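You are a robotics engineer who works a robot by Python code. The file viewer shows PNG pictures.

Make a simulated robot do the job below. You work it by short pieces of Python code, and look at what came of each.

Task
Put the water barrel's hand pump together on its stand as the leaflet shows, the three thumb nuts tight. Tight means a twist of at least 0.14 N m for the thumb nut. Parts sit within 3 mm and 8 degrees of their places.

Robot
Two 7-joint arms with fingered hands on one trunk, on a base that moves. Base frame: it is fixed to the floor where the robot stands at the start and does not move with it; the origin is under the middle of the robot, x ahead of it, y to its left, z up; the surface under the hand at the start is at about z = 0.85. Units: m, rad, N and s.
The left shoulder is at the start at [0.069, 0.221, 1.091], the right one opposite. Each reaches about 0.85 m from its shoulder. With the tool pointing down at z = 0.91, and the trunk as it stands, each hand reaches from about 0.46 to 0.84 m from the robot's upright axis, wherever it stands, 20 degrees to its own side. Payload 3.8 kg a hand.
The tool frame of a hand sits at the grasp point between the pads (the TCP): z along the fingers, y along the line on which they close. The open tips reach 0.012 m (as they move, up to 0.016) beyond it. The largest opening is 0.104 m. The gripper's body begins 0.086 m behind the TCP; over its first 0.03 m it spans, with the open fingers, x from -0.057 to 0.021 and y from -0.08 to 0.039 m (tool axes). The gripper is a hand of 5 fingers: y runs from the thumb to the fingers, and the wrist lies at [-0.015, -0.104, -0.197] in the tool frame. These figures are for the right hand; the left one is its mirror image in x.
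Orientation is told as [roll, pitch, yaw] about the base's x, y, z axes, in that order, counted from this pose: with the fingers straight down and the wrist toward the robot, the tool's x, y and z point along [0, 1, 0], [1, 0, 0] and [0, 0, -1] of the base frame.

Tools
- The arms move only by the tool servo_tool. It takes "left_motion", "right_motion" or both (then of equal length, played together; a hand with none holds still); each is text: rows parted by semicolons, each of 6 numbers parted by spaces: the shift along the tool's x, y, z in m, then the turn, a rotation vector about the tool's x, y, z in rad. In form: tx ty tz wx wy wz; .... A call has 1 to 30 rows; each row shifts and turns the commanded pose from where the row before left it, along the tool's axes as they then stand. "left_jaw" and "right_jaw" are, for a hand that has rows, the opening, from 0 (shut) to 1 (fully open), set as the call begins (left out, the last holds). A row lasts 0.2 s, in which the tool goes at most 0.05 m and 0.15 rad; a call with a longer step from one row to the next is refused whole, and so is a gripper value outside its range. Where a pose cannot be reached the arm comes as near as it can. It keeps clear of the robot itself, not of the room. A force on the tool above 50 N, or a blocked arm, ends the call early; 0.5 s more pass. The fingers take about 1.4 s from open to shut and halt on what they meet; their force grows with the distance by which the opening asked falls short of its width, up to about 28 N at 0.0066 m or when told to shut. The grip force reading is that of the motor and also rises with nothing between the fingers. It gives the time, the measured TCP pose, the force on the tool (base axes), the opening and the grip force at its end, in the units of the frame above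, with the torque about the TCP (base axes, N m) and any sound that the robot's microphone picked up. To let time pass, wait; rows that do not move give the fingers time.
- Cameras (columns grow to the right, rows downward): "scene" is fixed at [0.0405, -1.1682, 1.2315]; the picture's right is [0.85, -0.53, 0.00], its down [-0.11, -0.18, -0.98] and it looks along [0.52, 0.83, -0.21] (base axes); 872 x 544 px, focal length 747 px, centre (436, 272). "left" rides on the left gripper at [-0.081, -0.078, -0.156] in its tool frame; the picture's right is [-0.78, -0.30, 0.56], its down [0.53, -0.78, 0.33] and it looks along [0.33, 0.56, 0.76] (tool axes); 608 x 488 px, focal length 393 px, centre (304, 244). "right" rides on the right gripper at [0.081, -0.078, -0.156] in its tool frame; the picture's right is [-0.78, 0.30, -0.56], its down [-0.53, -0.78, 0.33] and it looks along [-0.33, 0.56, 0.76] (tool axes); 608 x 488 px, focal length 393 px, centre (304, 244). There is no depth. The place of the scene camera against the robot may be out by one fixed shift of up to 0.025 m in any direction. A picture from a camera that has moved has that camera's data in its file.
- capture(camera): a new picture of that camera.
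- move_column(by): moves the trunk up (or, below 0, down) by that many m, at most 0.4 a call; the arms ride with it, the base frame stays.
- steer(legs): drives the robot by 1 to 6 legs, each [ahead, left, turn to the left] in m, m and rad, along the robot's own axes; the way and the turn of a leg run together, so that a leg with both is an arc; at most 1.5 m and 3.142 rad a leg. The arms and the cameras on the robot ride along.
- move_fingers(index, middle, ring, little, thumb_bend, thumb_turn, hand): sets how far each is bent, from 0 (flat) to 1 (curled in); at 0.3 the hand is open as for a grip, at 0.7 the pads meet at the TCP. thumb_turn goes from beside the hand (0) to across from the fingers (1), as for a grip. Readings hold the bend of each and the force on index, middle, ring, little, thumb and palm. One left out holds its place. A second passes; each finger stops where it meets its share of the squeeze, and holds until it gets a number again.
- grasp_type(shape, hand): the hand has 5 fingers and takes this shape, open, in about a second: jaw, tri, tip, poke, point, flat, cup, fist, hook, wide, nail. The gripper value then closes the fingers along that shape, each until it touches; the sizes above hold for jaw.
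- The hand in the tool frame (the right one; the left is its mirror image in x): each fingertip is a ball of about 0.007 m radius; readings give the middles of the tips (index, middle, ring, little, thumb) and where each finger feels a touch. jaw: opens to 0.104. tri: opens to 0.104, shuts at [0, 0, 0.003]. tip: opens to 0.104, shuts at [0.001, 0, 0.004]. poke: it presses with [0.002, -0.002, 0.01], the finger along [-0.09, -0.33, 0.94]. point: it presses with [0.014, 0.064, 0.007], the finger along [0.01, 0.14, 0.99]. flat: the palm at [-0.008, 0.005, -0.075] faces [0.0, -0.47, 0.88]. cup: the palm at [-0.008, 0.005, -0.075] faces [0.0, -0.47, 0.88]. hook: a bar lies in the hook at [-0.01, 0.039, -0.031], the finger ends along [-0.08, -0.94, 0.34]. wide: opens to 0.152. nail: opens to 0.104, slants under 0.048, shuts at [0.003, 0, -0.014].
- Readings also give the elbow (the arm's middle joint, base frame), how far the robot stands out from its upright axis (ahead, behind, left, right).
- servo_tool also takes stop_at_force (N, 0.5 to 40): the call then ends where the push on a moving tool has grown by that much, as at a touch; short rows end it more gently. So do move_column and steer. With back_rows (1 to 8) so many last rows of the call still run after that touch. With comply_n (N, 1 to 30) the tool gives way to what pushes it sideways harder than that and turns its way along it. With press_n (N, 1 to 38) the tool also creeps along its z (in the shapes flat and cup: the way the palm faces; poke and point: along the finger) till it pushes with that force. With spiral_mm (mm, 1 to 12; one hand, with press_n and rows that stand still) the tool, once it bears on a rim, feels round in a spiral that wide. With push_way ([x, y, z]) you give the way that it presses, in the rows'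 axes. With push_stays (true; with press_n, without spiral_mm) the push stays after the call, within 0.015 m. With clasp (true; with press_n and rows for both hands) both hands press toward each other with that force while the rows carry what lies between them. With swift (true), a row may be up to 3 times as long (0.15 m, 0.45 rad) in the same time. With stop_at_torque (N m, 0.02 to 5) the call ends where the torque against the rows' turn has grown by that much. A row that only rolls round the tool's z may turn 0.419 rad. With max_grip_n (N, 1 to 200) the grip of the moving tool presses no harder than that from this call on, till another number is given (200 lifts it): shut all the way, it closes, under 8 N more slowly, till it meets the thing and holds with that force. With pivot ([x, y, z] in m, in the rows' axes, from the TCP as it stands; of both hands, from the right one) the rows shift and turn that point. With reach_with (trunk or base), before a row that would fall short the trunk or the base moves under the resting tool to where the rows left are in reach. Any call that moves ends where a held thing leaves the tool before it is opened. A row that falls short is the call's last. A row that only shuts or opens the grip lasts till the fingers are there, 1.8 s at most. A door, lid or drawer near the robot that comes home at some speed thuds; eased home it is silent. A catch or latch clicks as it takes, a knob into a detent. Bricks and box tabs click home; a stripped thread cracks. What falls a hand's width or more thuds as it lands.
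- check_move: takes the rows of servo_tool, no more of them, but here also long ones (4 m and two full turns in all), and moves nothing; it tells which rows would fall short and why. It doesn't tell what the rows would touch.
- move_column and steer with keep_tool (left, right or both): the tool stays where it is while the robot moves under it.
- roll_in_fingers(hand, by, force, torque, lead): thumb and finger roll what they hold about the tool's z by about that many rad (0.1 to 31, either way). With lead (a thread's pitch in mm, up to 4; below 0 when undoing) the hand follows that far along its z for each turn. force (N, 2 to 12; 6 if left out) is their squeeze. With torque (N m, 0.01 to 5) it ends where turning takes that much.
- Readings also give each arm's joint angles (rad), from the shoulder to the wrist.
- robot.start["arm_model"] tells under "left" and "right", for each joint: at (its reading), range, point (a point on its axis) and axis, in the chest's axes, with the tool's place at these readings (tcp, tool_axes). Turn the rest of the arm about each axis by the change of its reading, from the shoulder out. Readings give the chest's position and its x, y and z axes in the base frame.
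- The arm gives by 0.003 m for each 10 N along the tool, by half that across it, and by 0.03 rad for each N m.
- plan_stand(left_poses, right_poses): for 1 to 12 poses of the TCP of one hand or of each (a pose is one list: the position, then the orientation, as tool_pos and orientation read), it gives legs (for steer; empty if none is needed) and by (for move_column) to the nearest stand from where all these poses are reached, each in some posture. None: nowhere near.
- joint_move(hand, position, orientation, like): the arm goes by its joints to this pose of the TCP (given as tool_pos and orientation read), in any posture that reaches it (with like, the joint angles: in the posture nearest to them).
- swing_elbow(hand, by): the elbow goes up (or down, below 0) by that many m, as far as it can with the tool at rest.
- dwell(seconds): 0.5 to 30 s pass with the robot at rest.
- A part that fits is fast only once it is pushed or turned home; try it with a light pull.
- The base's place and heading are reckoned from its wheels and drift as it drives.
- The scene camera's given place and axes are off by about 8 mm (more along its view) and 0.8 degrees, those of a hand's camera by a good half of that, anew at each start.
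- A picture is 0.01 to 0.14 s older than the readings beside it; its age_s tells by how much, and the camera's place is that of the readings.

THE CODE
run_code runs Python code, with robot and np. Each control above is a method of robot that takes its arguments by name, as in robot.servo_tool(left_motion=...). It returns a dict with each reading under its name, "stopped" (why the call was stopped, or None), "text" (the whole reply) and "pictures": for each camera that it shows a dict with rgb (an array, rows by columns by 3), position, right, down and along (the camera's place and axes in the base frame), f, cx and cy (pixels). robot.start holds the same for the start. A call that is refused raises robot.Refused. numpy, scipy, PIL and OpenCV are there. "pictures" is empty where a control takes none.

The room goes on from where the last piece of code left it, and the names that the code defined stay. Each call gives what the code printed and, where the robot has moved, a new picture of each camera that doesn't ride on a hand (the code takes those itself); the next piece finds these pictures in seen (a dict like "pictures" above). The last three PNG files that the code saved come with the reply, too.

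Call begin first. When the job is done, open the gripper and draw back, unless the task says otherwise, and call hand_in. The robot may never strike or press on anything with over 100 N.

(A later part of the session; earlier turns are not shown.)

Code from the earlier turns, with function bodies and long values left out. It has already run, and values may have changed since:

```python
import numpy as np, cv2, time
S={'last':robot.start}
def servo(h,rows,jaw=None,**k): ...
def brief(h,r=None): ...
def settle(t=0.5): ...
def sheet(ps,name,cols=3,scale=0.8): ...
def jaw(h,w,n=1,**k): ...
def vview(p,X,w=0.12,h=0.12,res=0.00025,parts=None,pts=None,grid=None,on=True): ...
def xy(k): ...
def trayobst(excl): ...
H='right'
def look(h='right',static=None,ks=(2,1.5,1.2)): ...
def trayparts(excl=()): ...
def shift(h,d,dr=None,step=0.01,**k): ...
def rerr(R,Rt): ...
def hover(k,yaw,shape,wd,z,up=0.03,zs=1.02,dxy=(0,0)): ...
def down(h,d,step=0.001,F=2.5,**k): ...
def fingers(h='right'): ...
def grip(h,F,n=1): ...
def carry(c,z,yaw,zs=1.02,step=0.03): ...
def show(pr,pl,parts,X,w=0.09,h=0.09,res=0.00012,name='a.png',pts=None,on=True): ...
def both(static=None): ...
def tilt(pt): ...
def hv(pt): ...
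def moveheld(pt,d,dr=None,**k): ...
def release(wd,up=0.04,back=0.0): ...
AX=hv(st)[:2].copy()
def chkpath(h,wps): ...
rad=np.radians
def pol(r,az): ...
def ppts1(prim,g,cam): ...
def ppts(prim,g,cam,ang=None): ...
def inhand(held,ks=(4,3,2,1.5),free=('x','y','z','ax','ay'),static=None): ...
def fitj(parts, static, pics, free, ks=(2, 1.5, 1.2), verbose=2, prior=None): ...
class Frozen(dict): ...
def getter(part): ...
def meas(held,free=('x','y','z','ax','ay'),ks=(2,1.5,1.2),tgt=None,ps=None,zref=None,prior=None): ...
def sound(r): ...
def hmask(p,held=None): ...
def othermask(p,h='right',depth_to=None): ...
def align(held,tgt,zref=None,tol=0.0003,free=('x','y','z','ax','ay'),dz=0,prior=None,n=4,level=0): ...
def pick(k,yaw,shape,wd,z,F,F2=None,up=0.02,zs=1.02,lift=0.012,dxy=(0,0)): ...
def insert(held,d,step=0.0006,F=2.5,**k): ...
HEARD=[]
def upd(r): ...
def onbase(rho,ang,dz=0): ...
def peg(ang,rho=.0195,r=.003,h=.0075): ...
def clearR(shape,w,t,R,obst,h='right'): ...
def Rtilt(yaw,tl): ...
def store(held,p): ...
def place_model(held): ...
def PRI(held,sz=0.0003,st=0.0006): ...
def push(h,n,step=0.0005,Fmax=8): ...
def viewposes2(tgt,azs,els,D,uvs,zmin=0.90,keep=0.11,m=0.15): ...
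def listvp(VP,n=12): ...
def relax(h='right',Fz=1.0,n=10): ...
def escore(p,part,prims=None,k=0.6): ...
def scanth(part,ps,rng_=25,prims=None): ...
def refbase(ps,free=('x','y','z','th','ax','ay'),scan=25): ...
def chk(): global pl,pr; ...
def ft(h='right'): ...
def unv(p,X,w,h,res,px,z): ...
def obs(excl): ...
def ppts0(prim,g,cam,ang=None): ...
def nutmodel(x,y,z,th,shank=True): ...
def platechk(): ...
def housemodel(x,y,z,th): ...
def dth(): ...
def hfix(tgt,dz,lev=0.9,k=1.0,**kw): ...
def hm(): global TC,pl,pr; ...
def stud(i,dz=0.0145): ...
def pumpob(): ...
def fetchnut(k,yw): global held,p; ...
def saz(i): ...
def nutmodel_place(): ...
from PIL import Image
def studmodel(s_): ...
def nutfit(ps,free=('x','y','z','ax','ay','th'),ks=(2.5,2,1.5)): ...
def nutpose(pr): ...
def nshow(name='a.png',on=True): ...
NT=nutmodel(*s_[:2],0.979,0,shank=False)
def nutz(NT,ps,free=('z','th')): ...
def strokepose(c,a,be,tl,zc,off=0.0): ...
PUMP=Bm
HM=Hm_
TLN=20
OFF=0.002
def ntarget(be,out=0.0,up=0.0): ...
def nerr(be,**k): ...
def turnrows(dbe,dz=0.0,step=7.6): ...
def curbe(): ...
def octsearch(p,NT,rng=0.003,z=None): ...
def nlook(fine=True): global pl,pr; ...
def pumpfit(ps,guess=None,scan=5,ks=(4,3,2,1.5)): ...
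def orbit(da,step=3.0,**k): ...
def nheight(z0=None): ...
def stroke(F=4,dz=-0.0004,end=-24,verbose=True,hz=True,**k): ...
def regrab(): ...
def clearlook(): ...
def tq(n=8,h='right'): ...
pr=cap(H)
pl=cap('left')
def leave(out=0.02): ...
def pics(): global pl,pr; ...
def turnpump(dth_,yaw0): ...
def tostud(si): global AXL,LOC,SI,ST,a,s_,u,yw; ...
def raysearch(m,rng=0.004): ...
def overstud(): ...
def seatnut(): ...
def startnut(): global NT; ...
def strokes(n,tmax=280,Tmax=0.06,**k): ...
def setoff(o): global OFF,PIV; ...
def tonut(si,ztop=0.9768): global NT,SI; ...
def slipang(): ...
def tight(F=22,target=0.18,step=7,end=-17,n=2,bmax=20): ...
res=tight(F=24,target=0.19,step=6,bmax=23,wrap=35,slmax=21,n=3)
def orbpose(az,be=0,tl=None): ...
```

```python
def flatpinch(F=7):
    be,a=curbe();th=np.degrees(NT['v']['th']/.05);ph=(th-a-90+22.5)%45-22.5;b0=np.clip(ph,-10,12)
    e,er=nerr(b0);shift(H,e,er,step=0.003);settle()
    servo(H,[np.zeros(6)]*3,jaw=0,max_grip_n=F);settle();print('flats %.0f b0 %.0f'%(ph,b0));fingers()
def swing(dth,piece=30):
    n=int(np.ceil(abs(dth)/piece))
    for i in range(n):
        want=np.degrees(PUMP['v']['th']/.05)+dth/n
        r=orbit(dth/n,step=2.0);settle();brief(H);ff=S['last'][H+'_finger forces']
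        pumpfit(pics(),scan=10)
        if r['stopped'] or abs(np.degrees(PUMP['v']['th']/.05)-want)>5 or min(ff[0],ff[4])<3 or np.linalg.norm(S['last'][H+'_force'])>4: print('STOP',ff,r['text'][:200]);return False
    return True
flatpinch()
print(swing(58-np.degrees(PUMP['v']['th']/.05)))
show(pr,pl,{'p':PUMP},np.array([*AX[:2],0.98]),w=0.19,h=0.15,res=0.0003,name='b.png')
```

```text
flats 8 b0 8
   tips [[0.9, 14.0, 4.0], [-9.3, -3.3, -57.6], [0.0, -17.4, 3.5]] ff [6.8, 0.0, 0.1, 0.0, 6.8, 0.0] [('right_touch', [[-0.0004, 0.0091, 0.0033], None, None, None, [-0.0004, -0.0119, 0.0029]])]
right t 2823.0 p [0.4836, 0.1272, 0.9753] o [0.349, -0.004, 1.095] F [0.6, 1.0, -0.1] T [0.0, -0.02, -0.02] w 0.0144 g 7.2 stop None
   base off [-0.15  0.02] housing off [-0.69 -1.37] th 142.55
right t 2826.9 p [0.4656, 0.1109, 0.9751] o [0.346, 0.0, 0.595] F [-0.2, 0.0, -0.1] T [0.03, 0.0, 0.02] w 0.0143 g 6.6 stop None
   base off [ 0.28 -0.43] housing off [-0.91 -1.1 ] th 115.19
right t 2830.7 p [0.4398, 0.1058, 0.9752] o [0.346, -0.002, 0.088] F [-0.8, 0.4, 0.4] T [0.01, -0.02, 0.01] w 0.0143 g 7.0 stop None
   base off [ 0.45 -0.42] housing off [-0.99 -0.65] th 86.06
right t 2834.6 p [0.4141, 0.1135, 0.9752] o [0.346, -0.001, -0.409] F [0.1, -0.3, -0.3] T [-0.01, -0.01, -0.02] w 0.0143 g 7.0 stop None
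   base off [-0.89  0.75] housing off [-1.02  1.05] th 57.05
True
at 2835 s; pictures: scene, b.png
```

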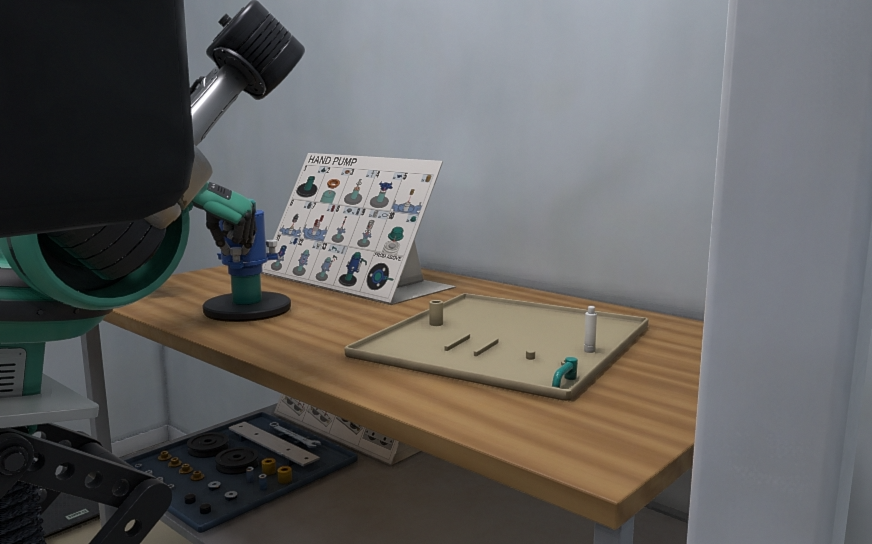

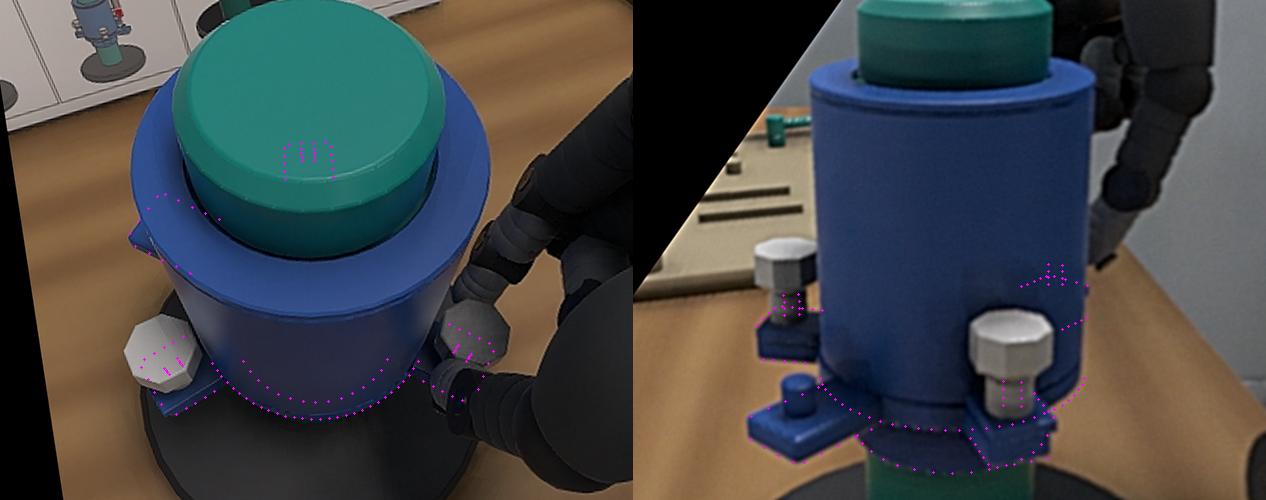

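```python
jaw(H,0.029);settle();leave();brief(H)
tonut(1)
sheet([vview(pr,hv(NT)-[0,0,.005],0.06,0.06,0.0001,{'n':NT}),vview(pl,hv(NT)-[0,0,.005],0.06,0.06,0.0001,{'n':NT})],'a.png',2,1)
be,a=curbe();th=np.degrees(NT['v']['th']/.05);print('phase',35-((35-(th-a-90))%45))
```

```text
right t 2840.9 p [0.4034, 0.0931, 1.0949] o [0.344, -0.002, -0.41] F [-0.4, -0.4, -0.1] T [0.03, -0.03, 0.0] w 0.0296 g 0.1 stop None
every row is in reach
[0.4941 0.1552 0.977 ] [0.4942 0.1553 0.963 ]
right t 2856.4 p [0.4942, 0.1553, 0.9746] o [0.347, -0.004, 1.515] F [-0.2, 0.5, 0.9] T [0.03, 0.0, 0.0] w 0.0244 g 1.8 stop None
   tips [[-0.2, 17.8, 3.2], [-8.4, -4.1, -53.9], [-0.4, -17.0, 2.0]] ff [0.3, 0.1, 0.0, 0.0, 0.3, 0.1] []
(np.float64(0.08285688545831249), np.float64(-3.2583404783814207)) [ 0.0624 -0.2018  0.435 ]
phase 20.67181379899641
at 2856 s; pictures: scene, a.png
```

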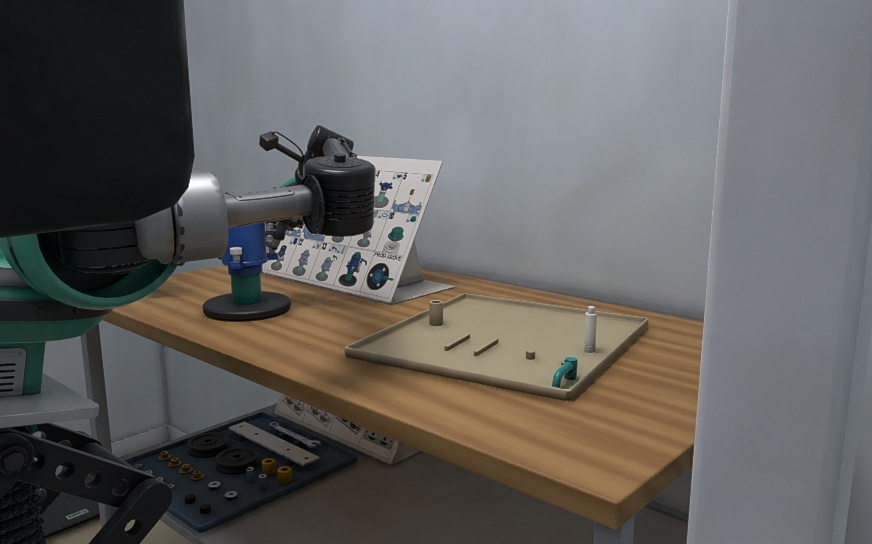

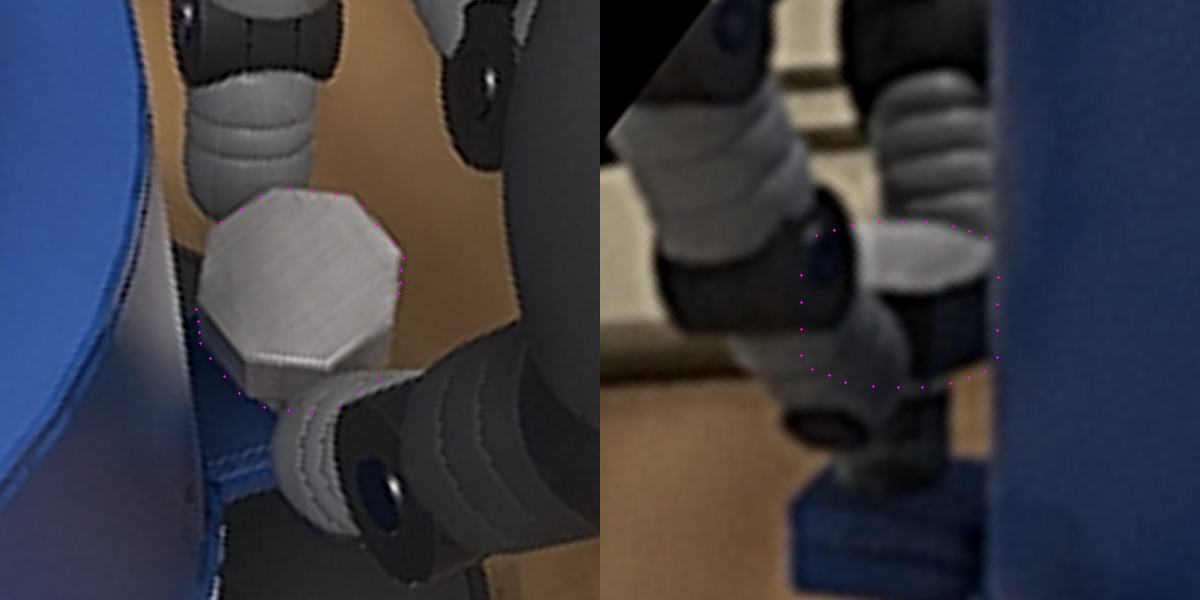

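```python
res=tight(F=24,target=0.19,step=5,bmax=22,wrap=35,slmax=21,n=3);print(res)
```

```text
start b0 22 flats at 21
  b 17 Tz 0.037 Fr -0.5 Ft -0.7 Fz 0.7 ff [22.2 22.4] tipx 1.3 -0.1 touchx -0 1 ahead -5 nut 9 off [ 1.1 -1.1]
  b 12 Tz 0.080 Fr -0.2 Ft -1.4 Fz 0.5 ff [21.7 23.1] tipx 1.3 -0.4 touchx 1 -0 ahead 3 nut 12 off [ 1.3 -1.2]
  b 7 Tz 0.165 Fr -0.2 Ft -3.0 Fz 0.6 ff [22.2 24.8] tipx 1.3 -1.2 touchx 2 0 ahead 14 nut 18 off [ 1.4 -1. ]
  b 2 Tz 0.207 Fr 1.3 Ft -3.6 Fz 1.5 ff [20.9 24. ] tipx 0.6 3.4 touchx 1 3 ahead -4 nut 40 off [ 2.1 -1. ]
nut turned on the stud (mod 45) 16 of 20 a -6.5
(np.True_, np.float64(0.207), False)
at 2879 s; pictures: scene, c.png
```

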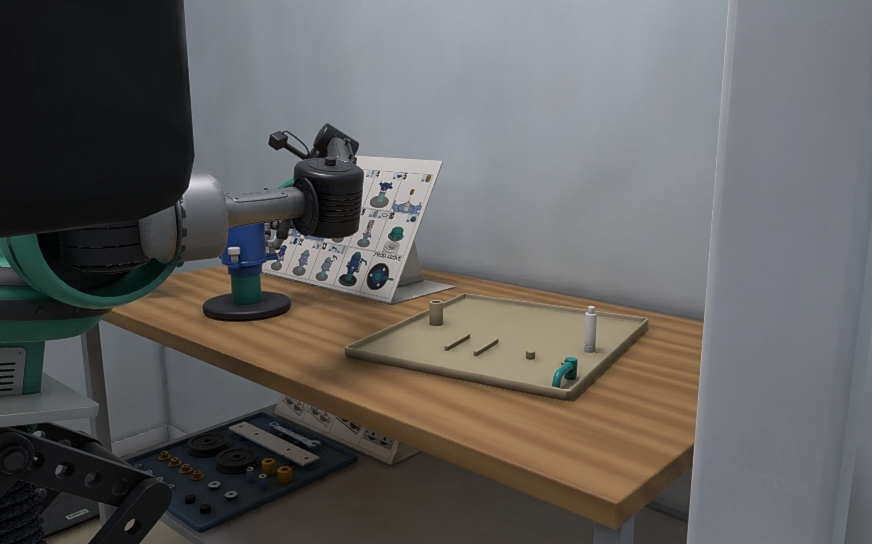

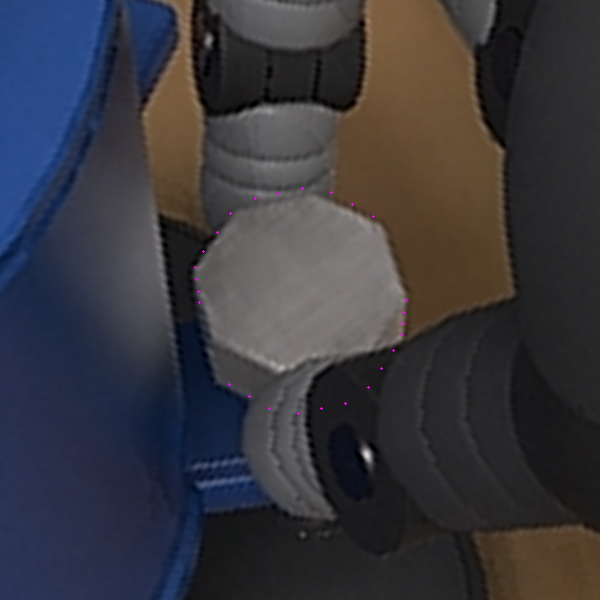

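```python
print(HEARD[-2:])
flatpinch()
ok=swing(-61-np.degrees(PUMP['v']['th']/.05));print(ok)
show(pr,pl,{'p':PUMP},np.array([*AX[:2],0.98]),w=0.19,h=0.15,res=0.0003,name='b.png')
if ok:
    jaw(H,0.029);settle();leave();brief(H)
    tonut(0)
    sheet([vview(pr,hv(NT)-[0,0,.005],0.06,0.06,0.0001,{'n':NT}),vview(pl,hv(NT)-[0,0,.005],0.06,0.06,0.0001,{'n':NT})],'a.png',2,1)
    be,a=curbe();th=np.degrees(NT['v']['th']/.05);print('phase',35-((35-(th-a-90))%45))
```

```text
[(498.4, 'heard: snap'), (644.5, 'heard: snap')]
flats 8 b0 8
   tips [[1.5, 15.3, 3.9], [-8.4, -1.8, -57.8], [1.5, -16.4, 2.9]] ff [5.9, 0.0, 0.0, 0.1, 5.9, 0.0] [('right_touch', [[0.0, 0.0097, 0.0037], None, None, None, [0.0007, -0.0104, 0.0028]])]
right t 2887.1 p [0.4869, 0.1294, 0.9746] o [0.352, -0.005, 1.085] F [-0.4, -0.1, 0.7] T [0.03, -0.02, 0.0] w 0.0159 g 7.4 stop None
   base off [-0.11 -0.55] housing off [-0.54 -0.19] th 27.90
right t 2891.3 p [0.4681, 0.1123, 0.975] o [0.352, -0.003, 0.581] F [-0.9, 1.4, -1.2] T [0.0, -0.01, -0.01] w 0.0157 g 7.2 stop None
   base off [ 0.48 -0.02] housing off [0.53 0.64] th -2.42
right t 2895.3 p [0.4435, 0.1048, 0.975] o [0.346, 0.0, 0.074] F [0.5, 1.9, -1.2] T [-0.04, 0.02, 0.0] w 0.0143 g 7.1 stop None
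   base off [-0.18 -0.48] housing off [-0.67  0.07] th -28.51
right t 2899.3 p [0.4173, 0.1114, 0.9754] o [0.347, 0.0, -0.427] F [0.8, 2.0, -2.0] T [0.01, 0.03, -0.03] w 0.015 g 6.7 stop None
   base off [-0.47 -0.4 ] housing off [-0.01  0.35] th -57.49
True
right t 2905.8 p [0.4054, 0.0898, 1.0952] o [0.347, 0.0, -0.427] F [0.5, -0.3, 0.4] T [-0.01, -0.03, 0.03] w 0.0289 g 0.1 stop None
every row is in reach
[0.4931 0.1591 0.977 ] [0.4937 0.1597 0.963 ]
right t 2921.3 p [0.4938, 0.1587, 0.974] o [0.343, -0.006, 1.608] F [-0.3, -0.5, 1.0] T [0.0, -0.01, -0.03] w 0.0269 g 0.1 stop None
   tips [[0.0, 19.8, 4.2], [-8.9, -4.5, -46.8], [-0.2, -22.4, 2.9]] ff [0.0, 0.0, 0.0, 0.0, 0.1, 0.1] []
(np.float64(0.004801222387925463), np.float64(2.1079046591751545)) [ 0.0558 -0.1787  0.7561]
phase -5.648925998012032
at 2921 s; pictures: scene, b.png, a.png
```

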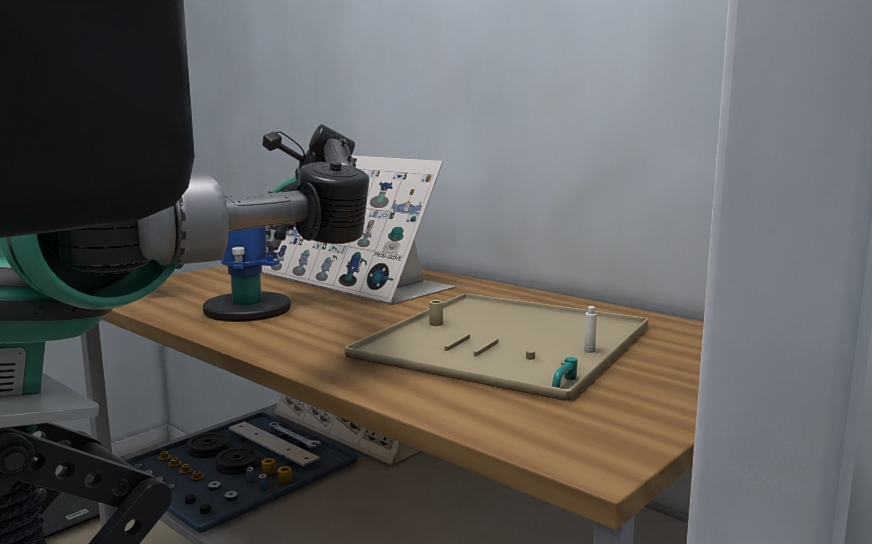

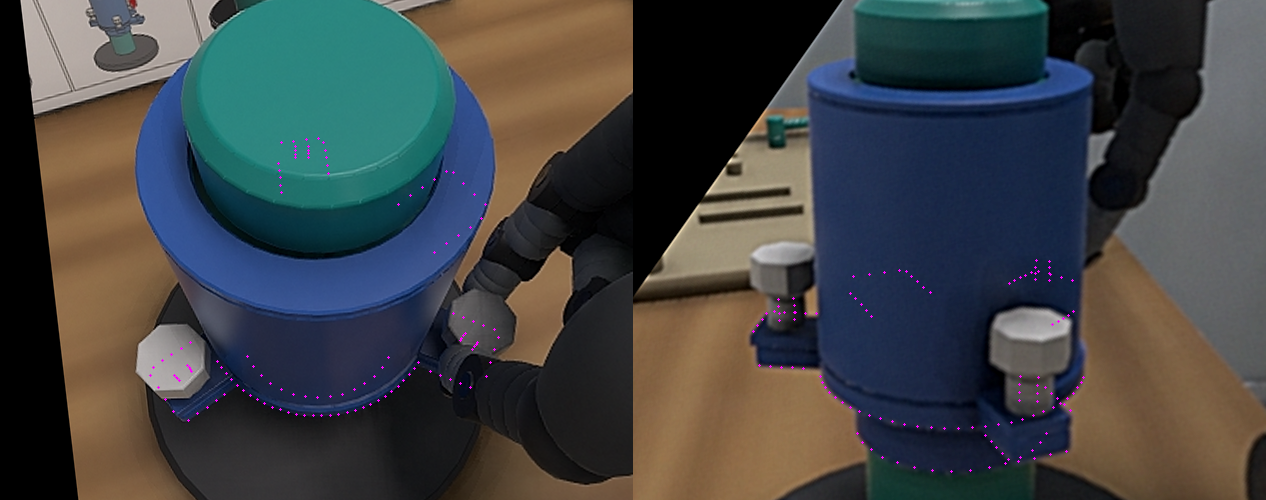

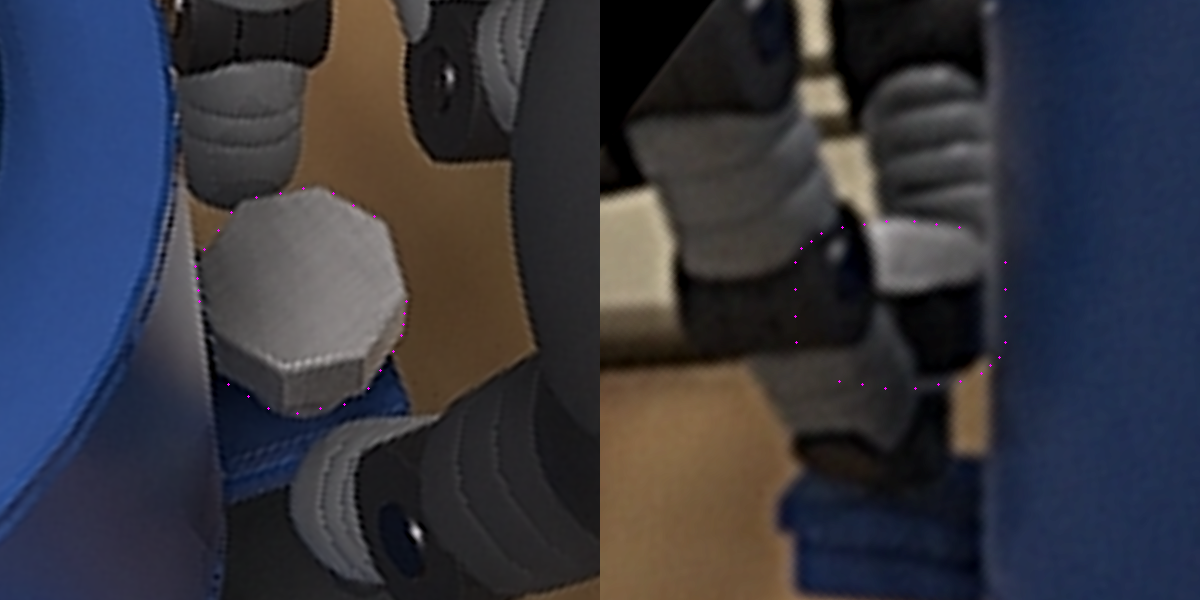

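```python
for i in range(2):
    res=tight(F=24,target=0.19,step=6,bmax=23,wrap=35,slmax=21,n=3);print(res)
    if res[0] or res[2]: break
```

```text
start b0 6 flats at -6
  b 0 Tz 0.045 Fr -0.2 Ft -0.5 Fz -0.1 ff [21.7 22.2] tipx 0.6 0.8 touchx 1 -0 ahead -10 nut 38 off [ 1.  -0.5]
  b -6 Tz 0.075 Fr -0.2 Ft -1.1 Fz 0.1 ff [21.4 22.7] tipx 0.6 -0.3 touchx 1 0 ahead -7 nut 34 off [ 1.6 -0.6]
  b -12 Tz 0.135 Fr -0.1 Ft -2.5 Fz -0.2 ff [21.2 23.9] tipx 1.7 0.4 touchx 1 -0 ahead -3 nut 33 off [ 1.9 -0.2]
  b -17 Tz 0.143 Fr 0.3 Ft -2.9 Fz 0.1 ff [21.  23.4] tipx 1.5 0.5 touchx 0 0 ahead -5 nut 26 off [ 1.7 -0.6]
nut turned on the stud (mod 45) -5 of 23 a 1.0
(np.False_, np.float64(0.14250000000000002), False)
start b0 9 flats at 3
lost
nut turned on the stud (mod 45) 27 of 6 a -0.4
(np.False_, 0, True)
at 2953 s; pictures: scene, c.png
```

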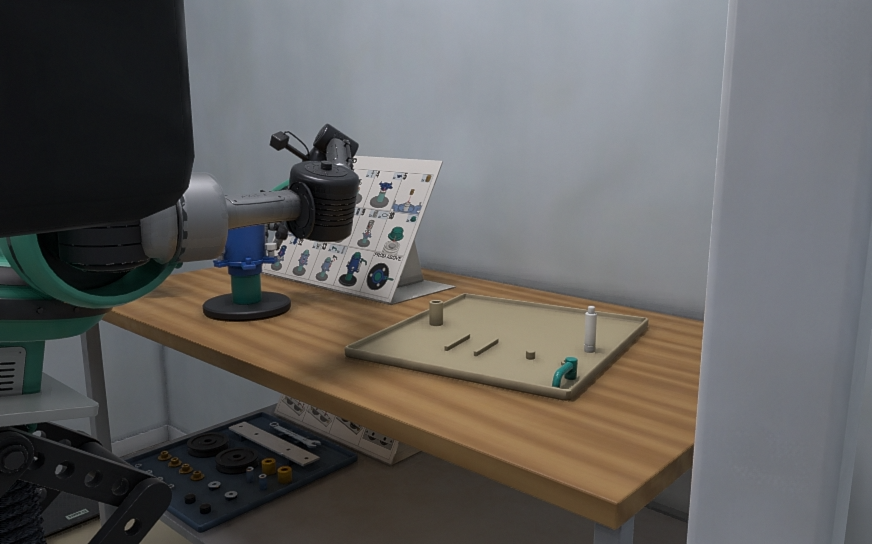

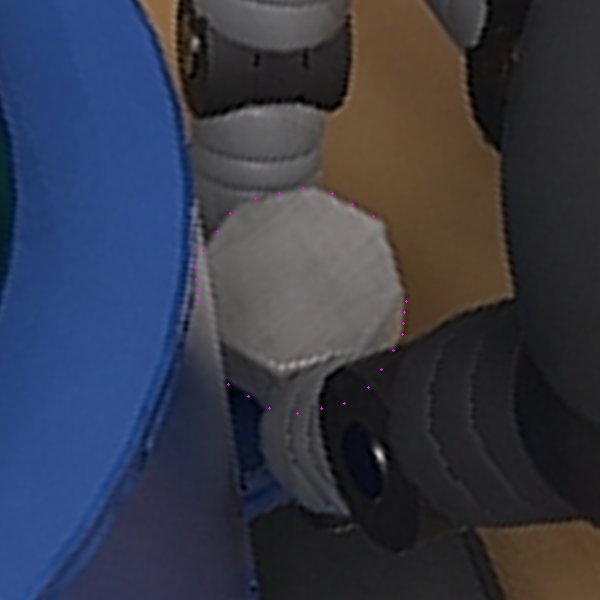

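```python
brief(H);fingers();print(HEARD[-2:])
pics()
show(pr,pl,{},np.array([*AX[:2],0.98]),w=0.19,h=0.17,res=0.00028,name='b.png',on=False)
```

```text
right t 2953.3 p [0.4927, 0.1585, 0.9743] o [0.353, -0.002, 1.755] F [0.1, -0.5, 0.4] T [-0.01, 0.02, 0.02] w 0.0263 g 0.0 stop None
   tips [[-0.8, 20.4, 5.5], [-7.3, -2.9, -48.0], [-0.1, -22.0, 2.8]] ff [0.0, 0.0, 0.1, 0.1, 0.0, 0.1] []
[(498.4, 'heard: snap'), (644.5, 'heard: snap')]
at 2953 s; pictures: b.png
```

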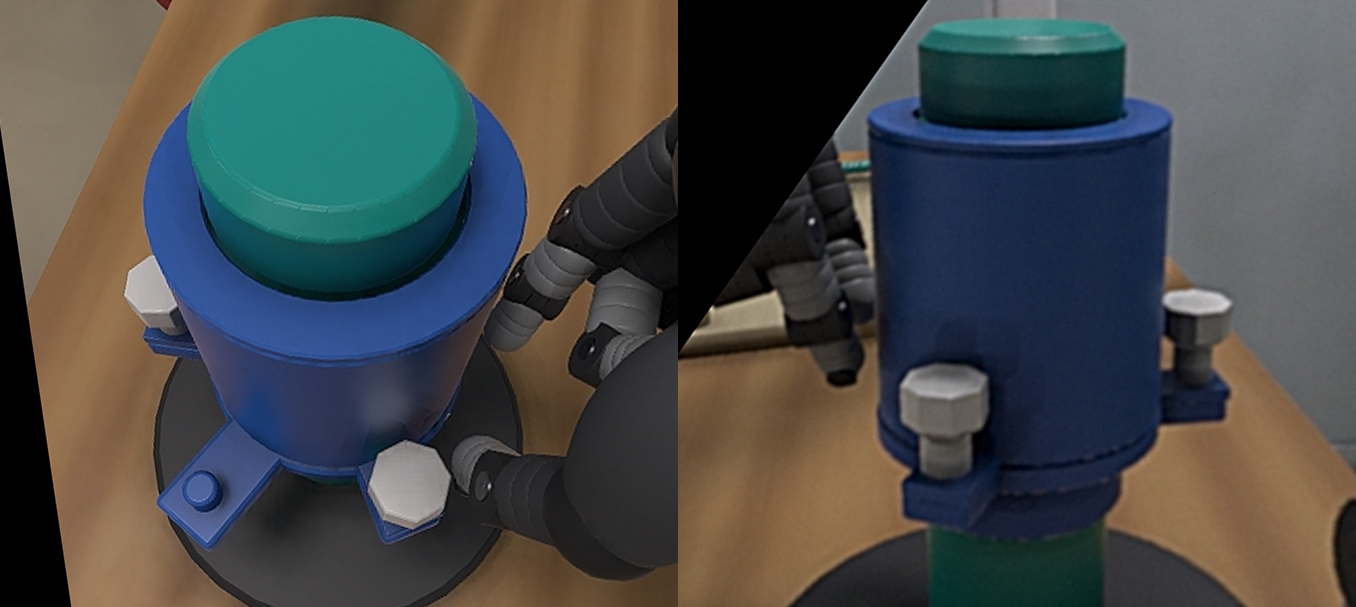

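```python
pumpfit([pr,pl],guess=-108,scan=20)
leave();tonut(0)
be,a=curbe();th=np.degrees(NT['v']['th']/.05);print('phase',35-((35-(th-a-90))%45))
def octview(name='a.png'):
    im=vview(pr,hv(NT),0.04,0.04,0.00006,{});c=hv(NT)
    sheet([vview(pr,hv(NT)-[0,0,.004],0.04,0.04,0.00006,{'n':NT}),vview(pr,hv(NT)-[0,0,.004],0.04,0.04,0.00006,{})],name,2,1)
octview()
```

```text
base off [-0.48 -0.35] housing off [-0.76  0.28] th -100.34
every row is in reach
[0.4828 0.1247 0.9718] [0.4816 0.1242 0.963 ]
right t 2971.2 p [0.4822, 0.1238, 0.9762] o [0.347, 0.003, 0.854] F [0.6, -0.4, -0.1] T [0.0, -0.03, 0.02] w 0.0284 g 0.0 stop None
   tips [[-0.5, 21.5, 4.5], [-8.8, -4.5, -46.8], [0.1, -23.0, 3.1]] ff [0.0, 0.0, 0.0, 0.0, 0.0, 0.1] []
(np.float64(-0.4003915018110433), np.float64(-40.66309547883837)) [-0.3039  0.2933 -0.6737]
phase 8.594494899958036
at 2971 s; pictures: scene, a.png
```

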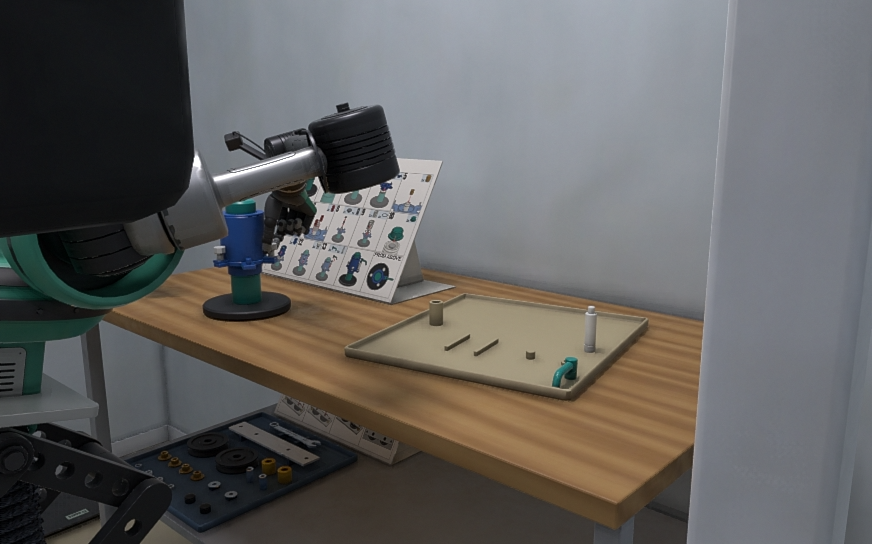

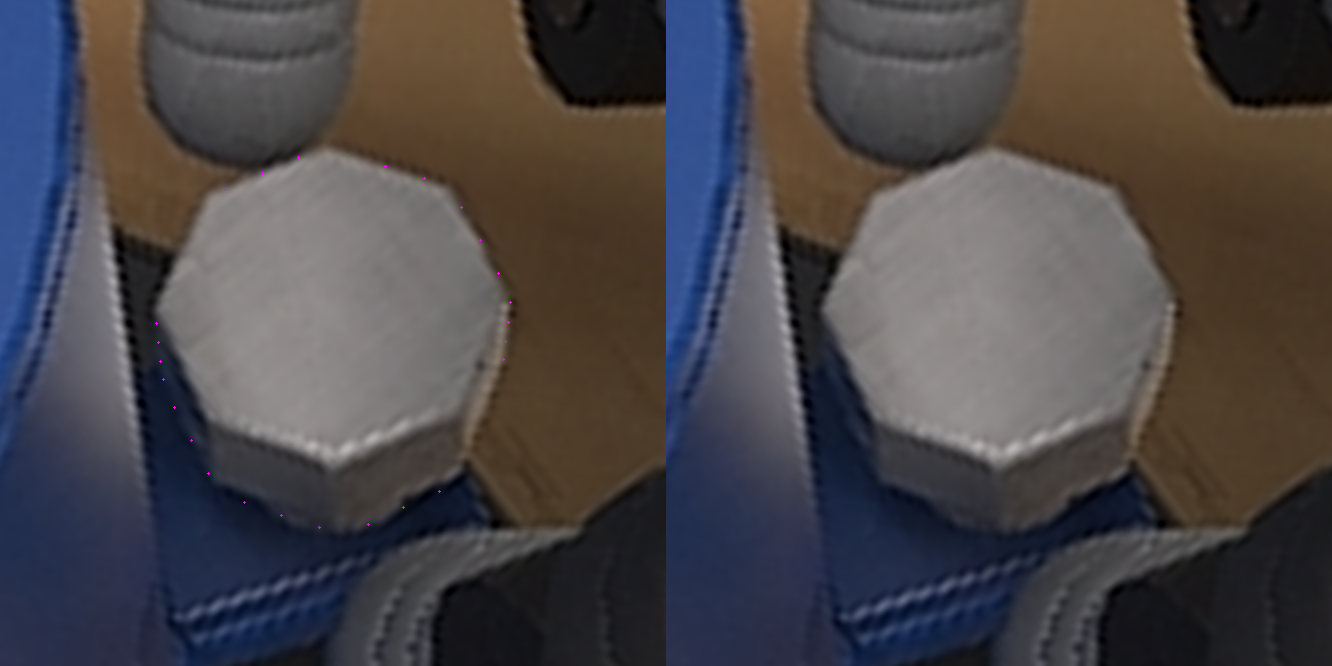

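```python
A0=-40
res=tight(F=24,target=0.19,step=6,bmax=23,wrap=35,slmax=21,n=3);print(res)
be,a=curbe();th=np.degrees(NT['v']['th']/.05);print('phase',35-((35-(th-a-90))%45));octview()
```

```text
start b0 15 flats at 9
  b 9 Tz 0.085 Fr -1.2 Ft -1.5 Fz 0.4 ff [22.1 23.4] tipx 1.4 -1.2 touchx 0 0 ahead -5 nut 9 off [ 2.  -1.2]
  b 3 Tz 0.133 Fr 0.4 Ft -2.4 Fz 1.5 ff [20.7 25.3] tipx 1.4 -0.7 touchx 1 1 ahead -3 nut 4 off [ 2.4 -1.1]
  b -3 Tz 0.173 Fr 0.4 Ft -3.7 Fz 1.4 ff [20.5 24.3] tipx 1.4 -0.7 touchx 2 -0 ahead 7 nut 9 off [ 2.  -1.3]
  b -8 Tz 0.221 Fr 0.3 Ft -3.7 Fz 1.2 ff [19.8 23.6] tipx 0.9 -0.6 touchx 1 -0 ahead 3 nut 0 off [ 2.3 -1. ]
nut turned on the stud (mod 45) 3 of 23 a -41.9
(np.True_, np.float64(0.221), False)
phase 1.55796191668162
at 2991 s; pictures: scene, c.png, a.png
```

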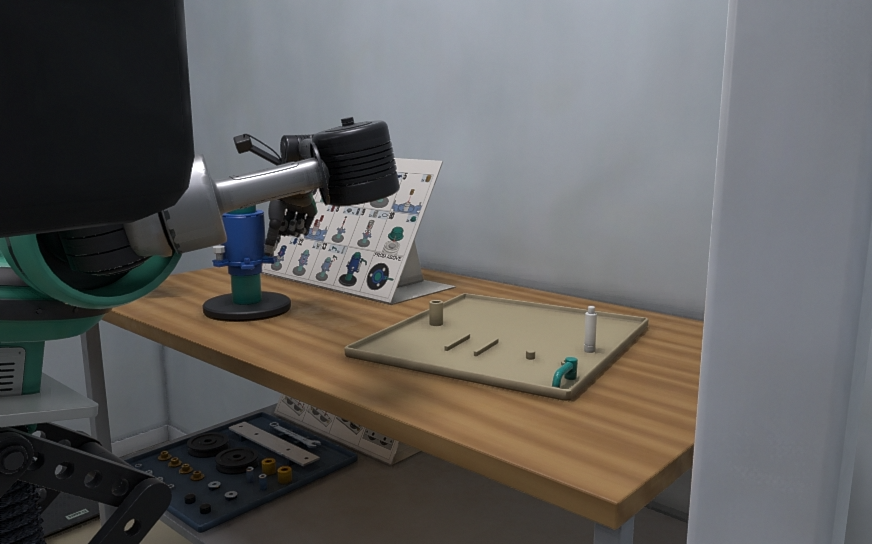

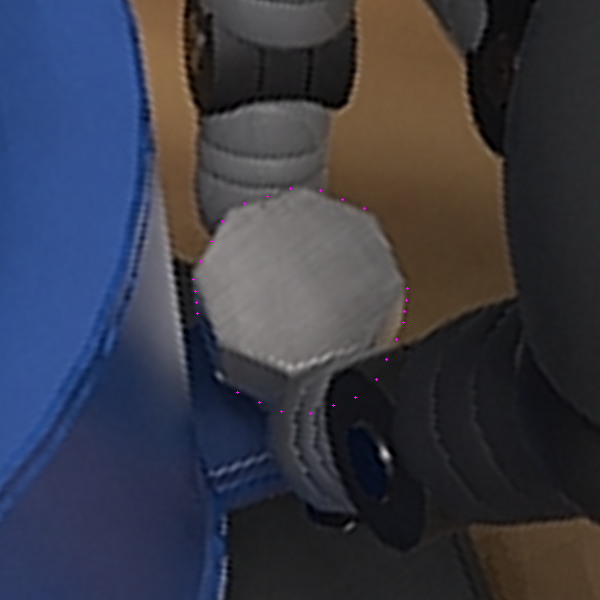

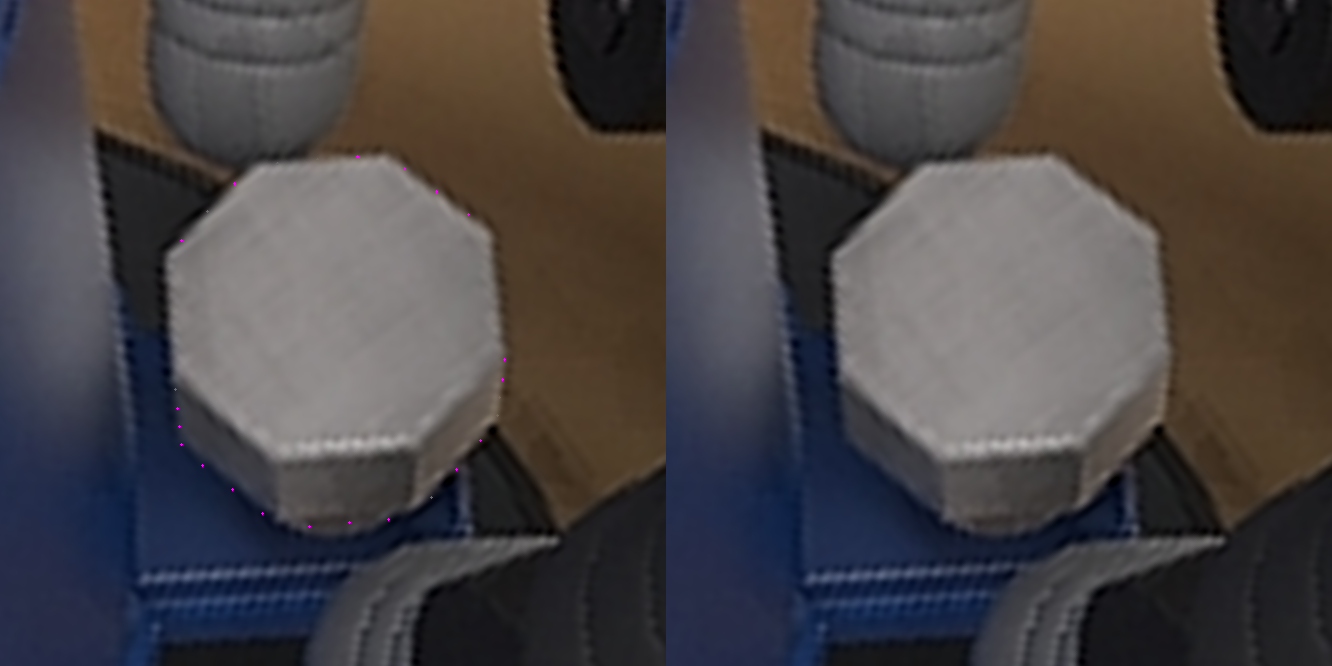

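```python
print(HEARD[-2:])
flatpinch()
ok=swing(-42-np.degrees(PUMP['v']['th']/.05));print(ok)
if ok:
    jaw(H,0.029);settle();leave();brief(H)
    tonut(1)
    be,a=curbe();th=np.degrees(NT['v']['th']/.05);print('phase',35-((35-(th-a-90))%45));octview()
import os;print([f for f in os.listdir('.') if f.endswith('png')])
```

```text
[(498.4, 'heard: snap'), (644.5, 'heard: snap')]
flats 2 b0 2
   tips [[-0.3, 15.2, 3.6], [-8.9, -3.1, -57.5], [-0.3, -16.3, 2.4]] ff [6.0, 0.0, 0.0, 0.0, 6.0, 0.1] [('right_touch', [[0.0011, 0.0098, 0.0043], None, None, None, [-0.0001, -0.0104, 0.0035]])]
right t 2997.5 p [0.4902, 0.1395, 0.975] o [0.343, 0.007, 1.211] F [1.4, 0.3, 0.6] T [0.01, -0.03, -0.02] w 0.0175 g 7.2 stop None
   base off [-0.64  1.46] housing off [-1.26  1.51] th -82.48
right t 3000.5 p [0.4936, 0.1559, 0.9746] o [0.342, 0.004, 1.563] F [0.8, -1.1, 0.0] T [-0.04, 0.04, 0.01] w 0.0175 g 7.2 stop None
   base off [-0.41  1.07] housing off [-1.34  0.97] th -63.40
right t 3003.5 p [0.4917, 0.1751, 0.9739] o [0.35, 0.0, 1.916] F [0.7, -0.2, 1.2] T [-0.01, 0.0, 0.01] w 0.0171 g 3.0 stop None
   base off [-1.26  1.61] housing off [-1.64  0.85] th -43.36
STOP [2.6, 0.1, 0.1, 0.0, 2.8, 0.0] time_s: 3003.0
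left_tool_pos: [0.3473, 0.2836, 0.9946]
left_orientation: [-0.392, 1.498, 1.388]
left_force: [-0.6, 1.0, 0.1]
left_torque: [0.0, 0.02, -0.01]
left_width: 0.0959
left_finger_force: 0.0
l
False
['r.png', 'a.png', 'c.png', 's.png', 'l.png', 'b.png']
at 3004 s; pictures: scene
```

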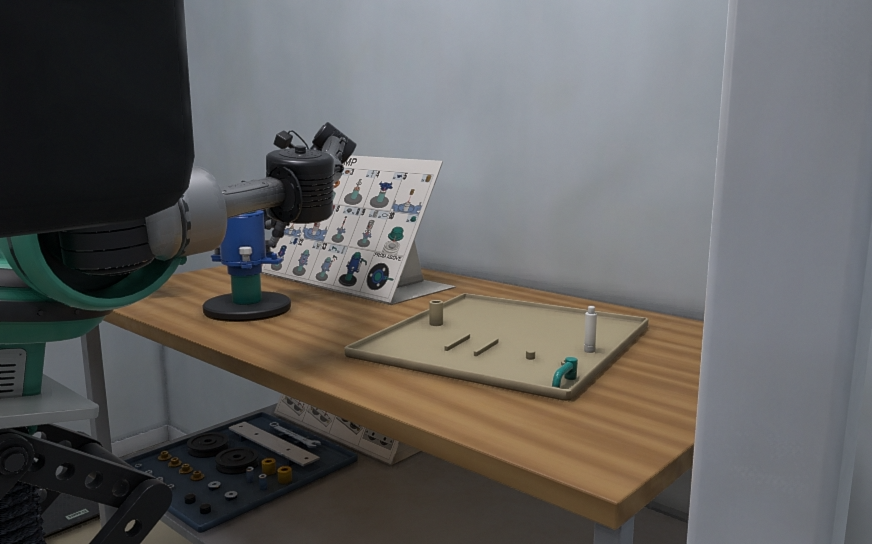

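```python
jaw(H,0.029);settle();leave();brief(H)
tonut(1)
be,a=curbe();th=np.degrees(NT['v']['th']/.05);print('phase',35-((35-(th-a-90))%45));octview()
Image.fromarray(pr['rgb']).resize((1216,976),Image.LANCZOS).save('b.png')
```

```text
right t 3009.1 p [0.5118, 0.1819, 1.0263] o [0.35, 0.0, 1.916] F [0.2, -0.9, 0.6] T [-0.01, -0.04, 0.01] w 0.0292 g 0.0 stop None
   err [-0.0004 -0.0008 -0.0687] ang 0.002
right t 3009.1 p [0.5118, 0.1819, 1.0263] o [0.35, 0.0, 1.916] F [0.2, -0.9, 0.6] T [-0.01, -0.04, 0.01] w 0.0292 g 0.0 stop None
right t 3009.8 p [0.5121, 0.1816, 1.0356] o [0.344, -0.002, 1.911] F [-0.4, 0.5, 0.2] T [0.03, -0.02, 0.0] w 0.0292 g 0.0 stop None
   err [ 0.0003 -0.0003 -0.0594] ang 0.008
every row is in reach
[0.4281 0.1086 0.9808] [0.4299 0.1081 0.963 ]
right t 3025.8 p [0.429, 0.1065, 0.9757] o [0.345, -0.006, -0.208] F [1.1, 0.9, -0.4] T [0.04, 0.01, -0.01] w 0.0272 g 0.0 stop None
   tips [[-0.9, 21.4, 4.1], [-8.2, -4.4, -47.2], [-0.2, -21.5, 3.0]] ff [0.0, 0.0, 0.0, 0.0, 0.0, 0.1] []
(np.float64(-0.0744617597512729), np.float64(-101.8259766696904)) [-0.5081  0.7062 -0.3022]
phase 9.734904579596332
at 3026 s; pictures: scene, a.png, b.png
```

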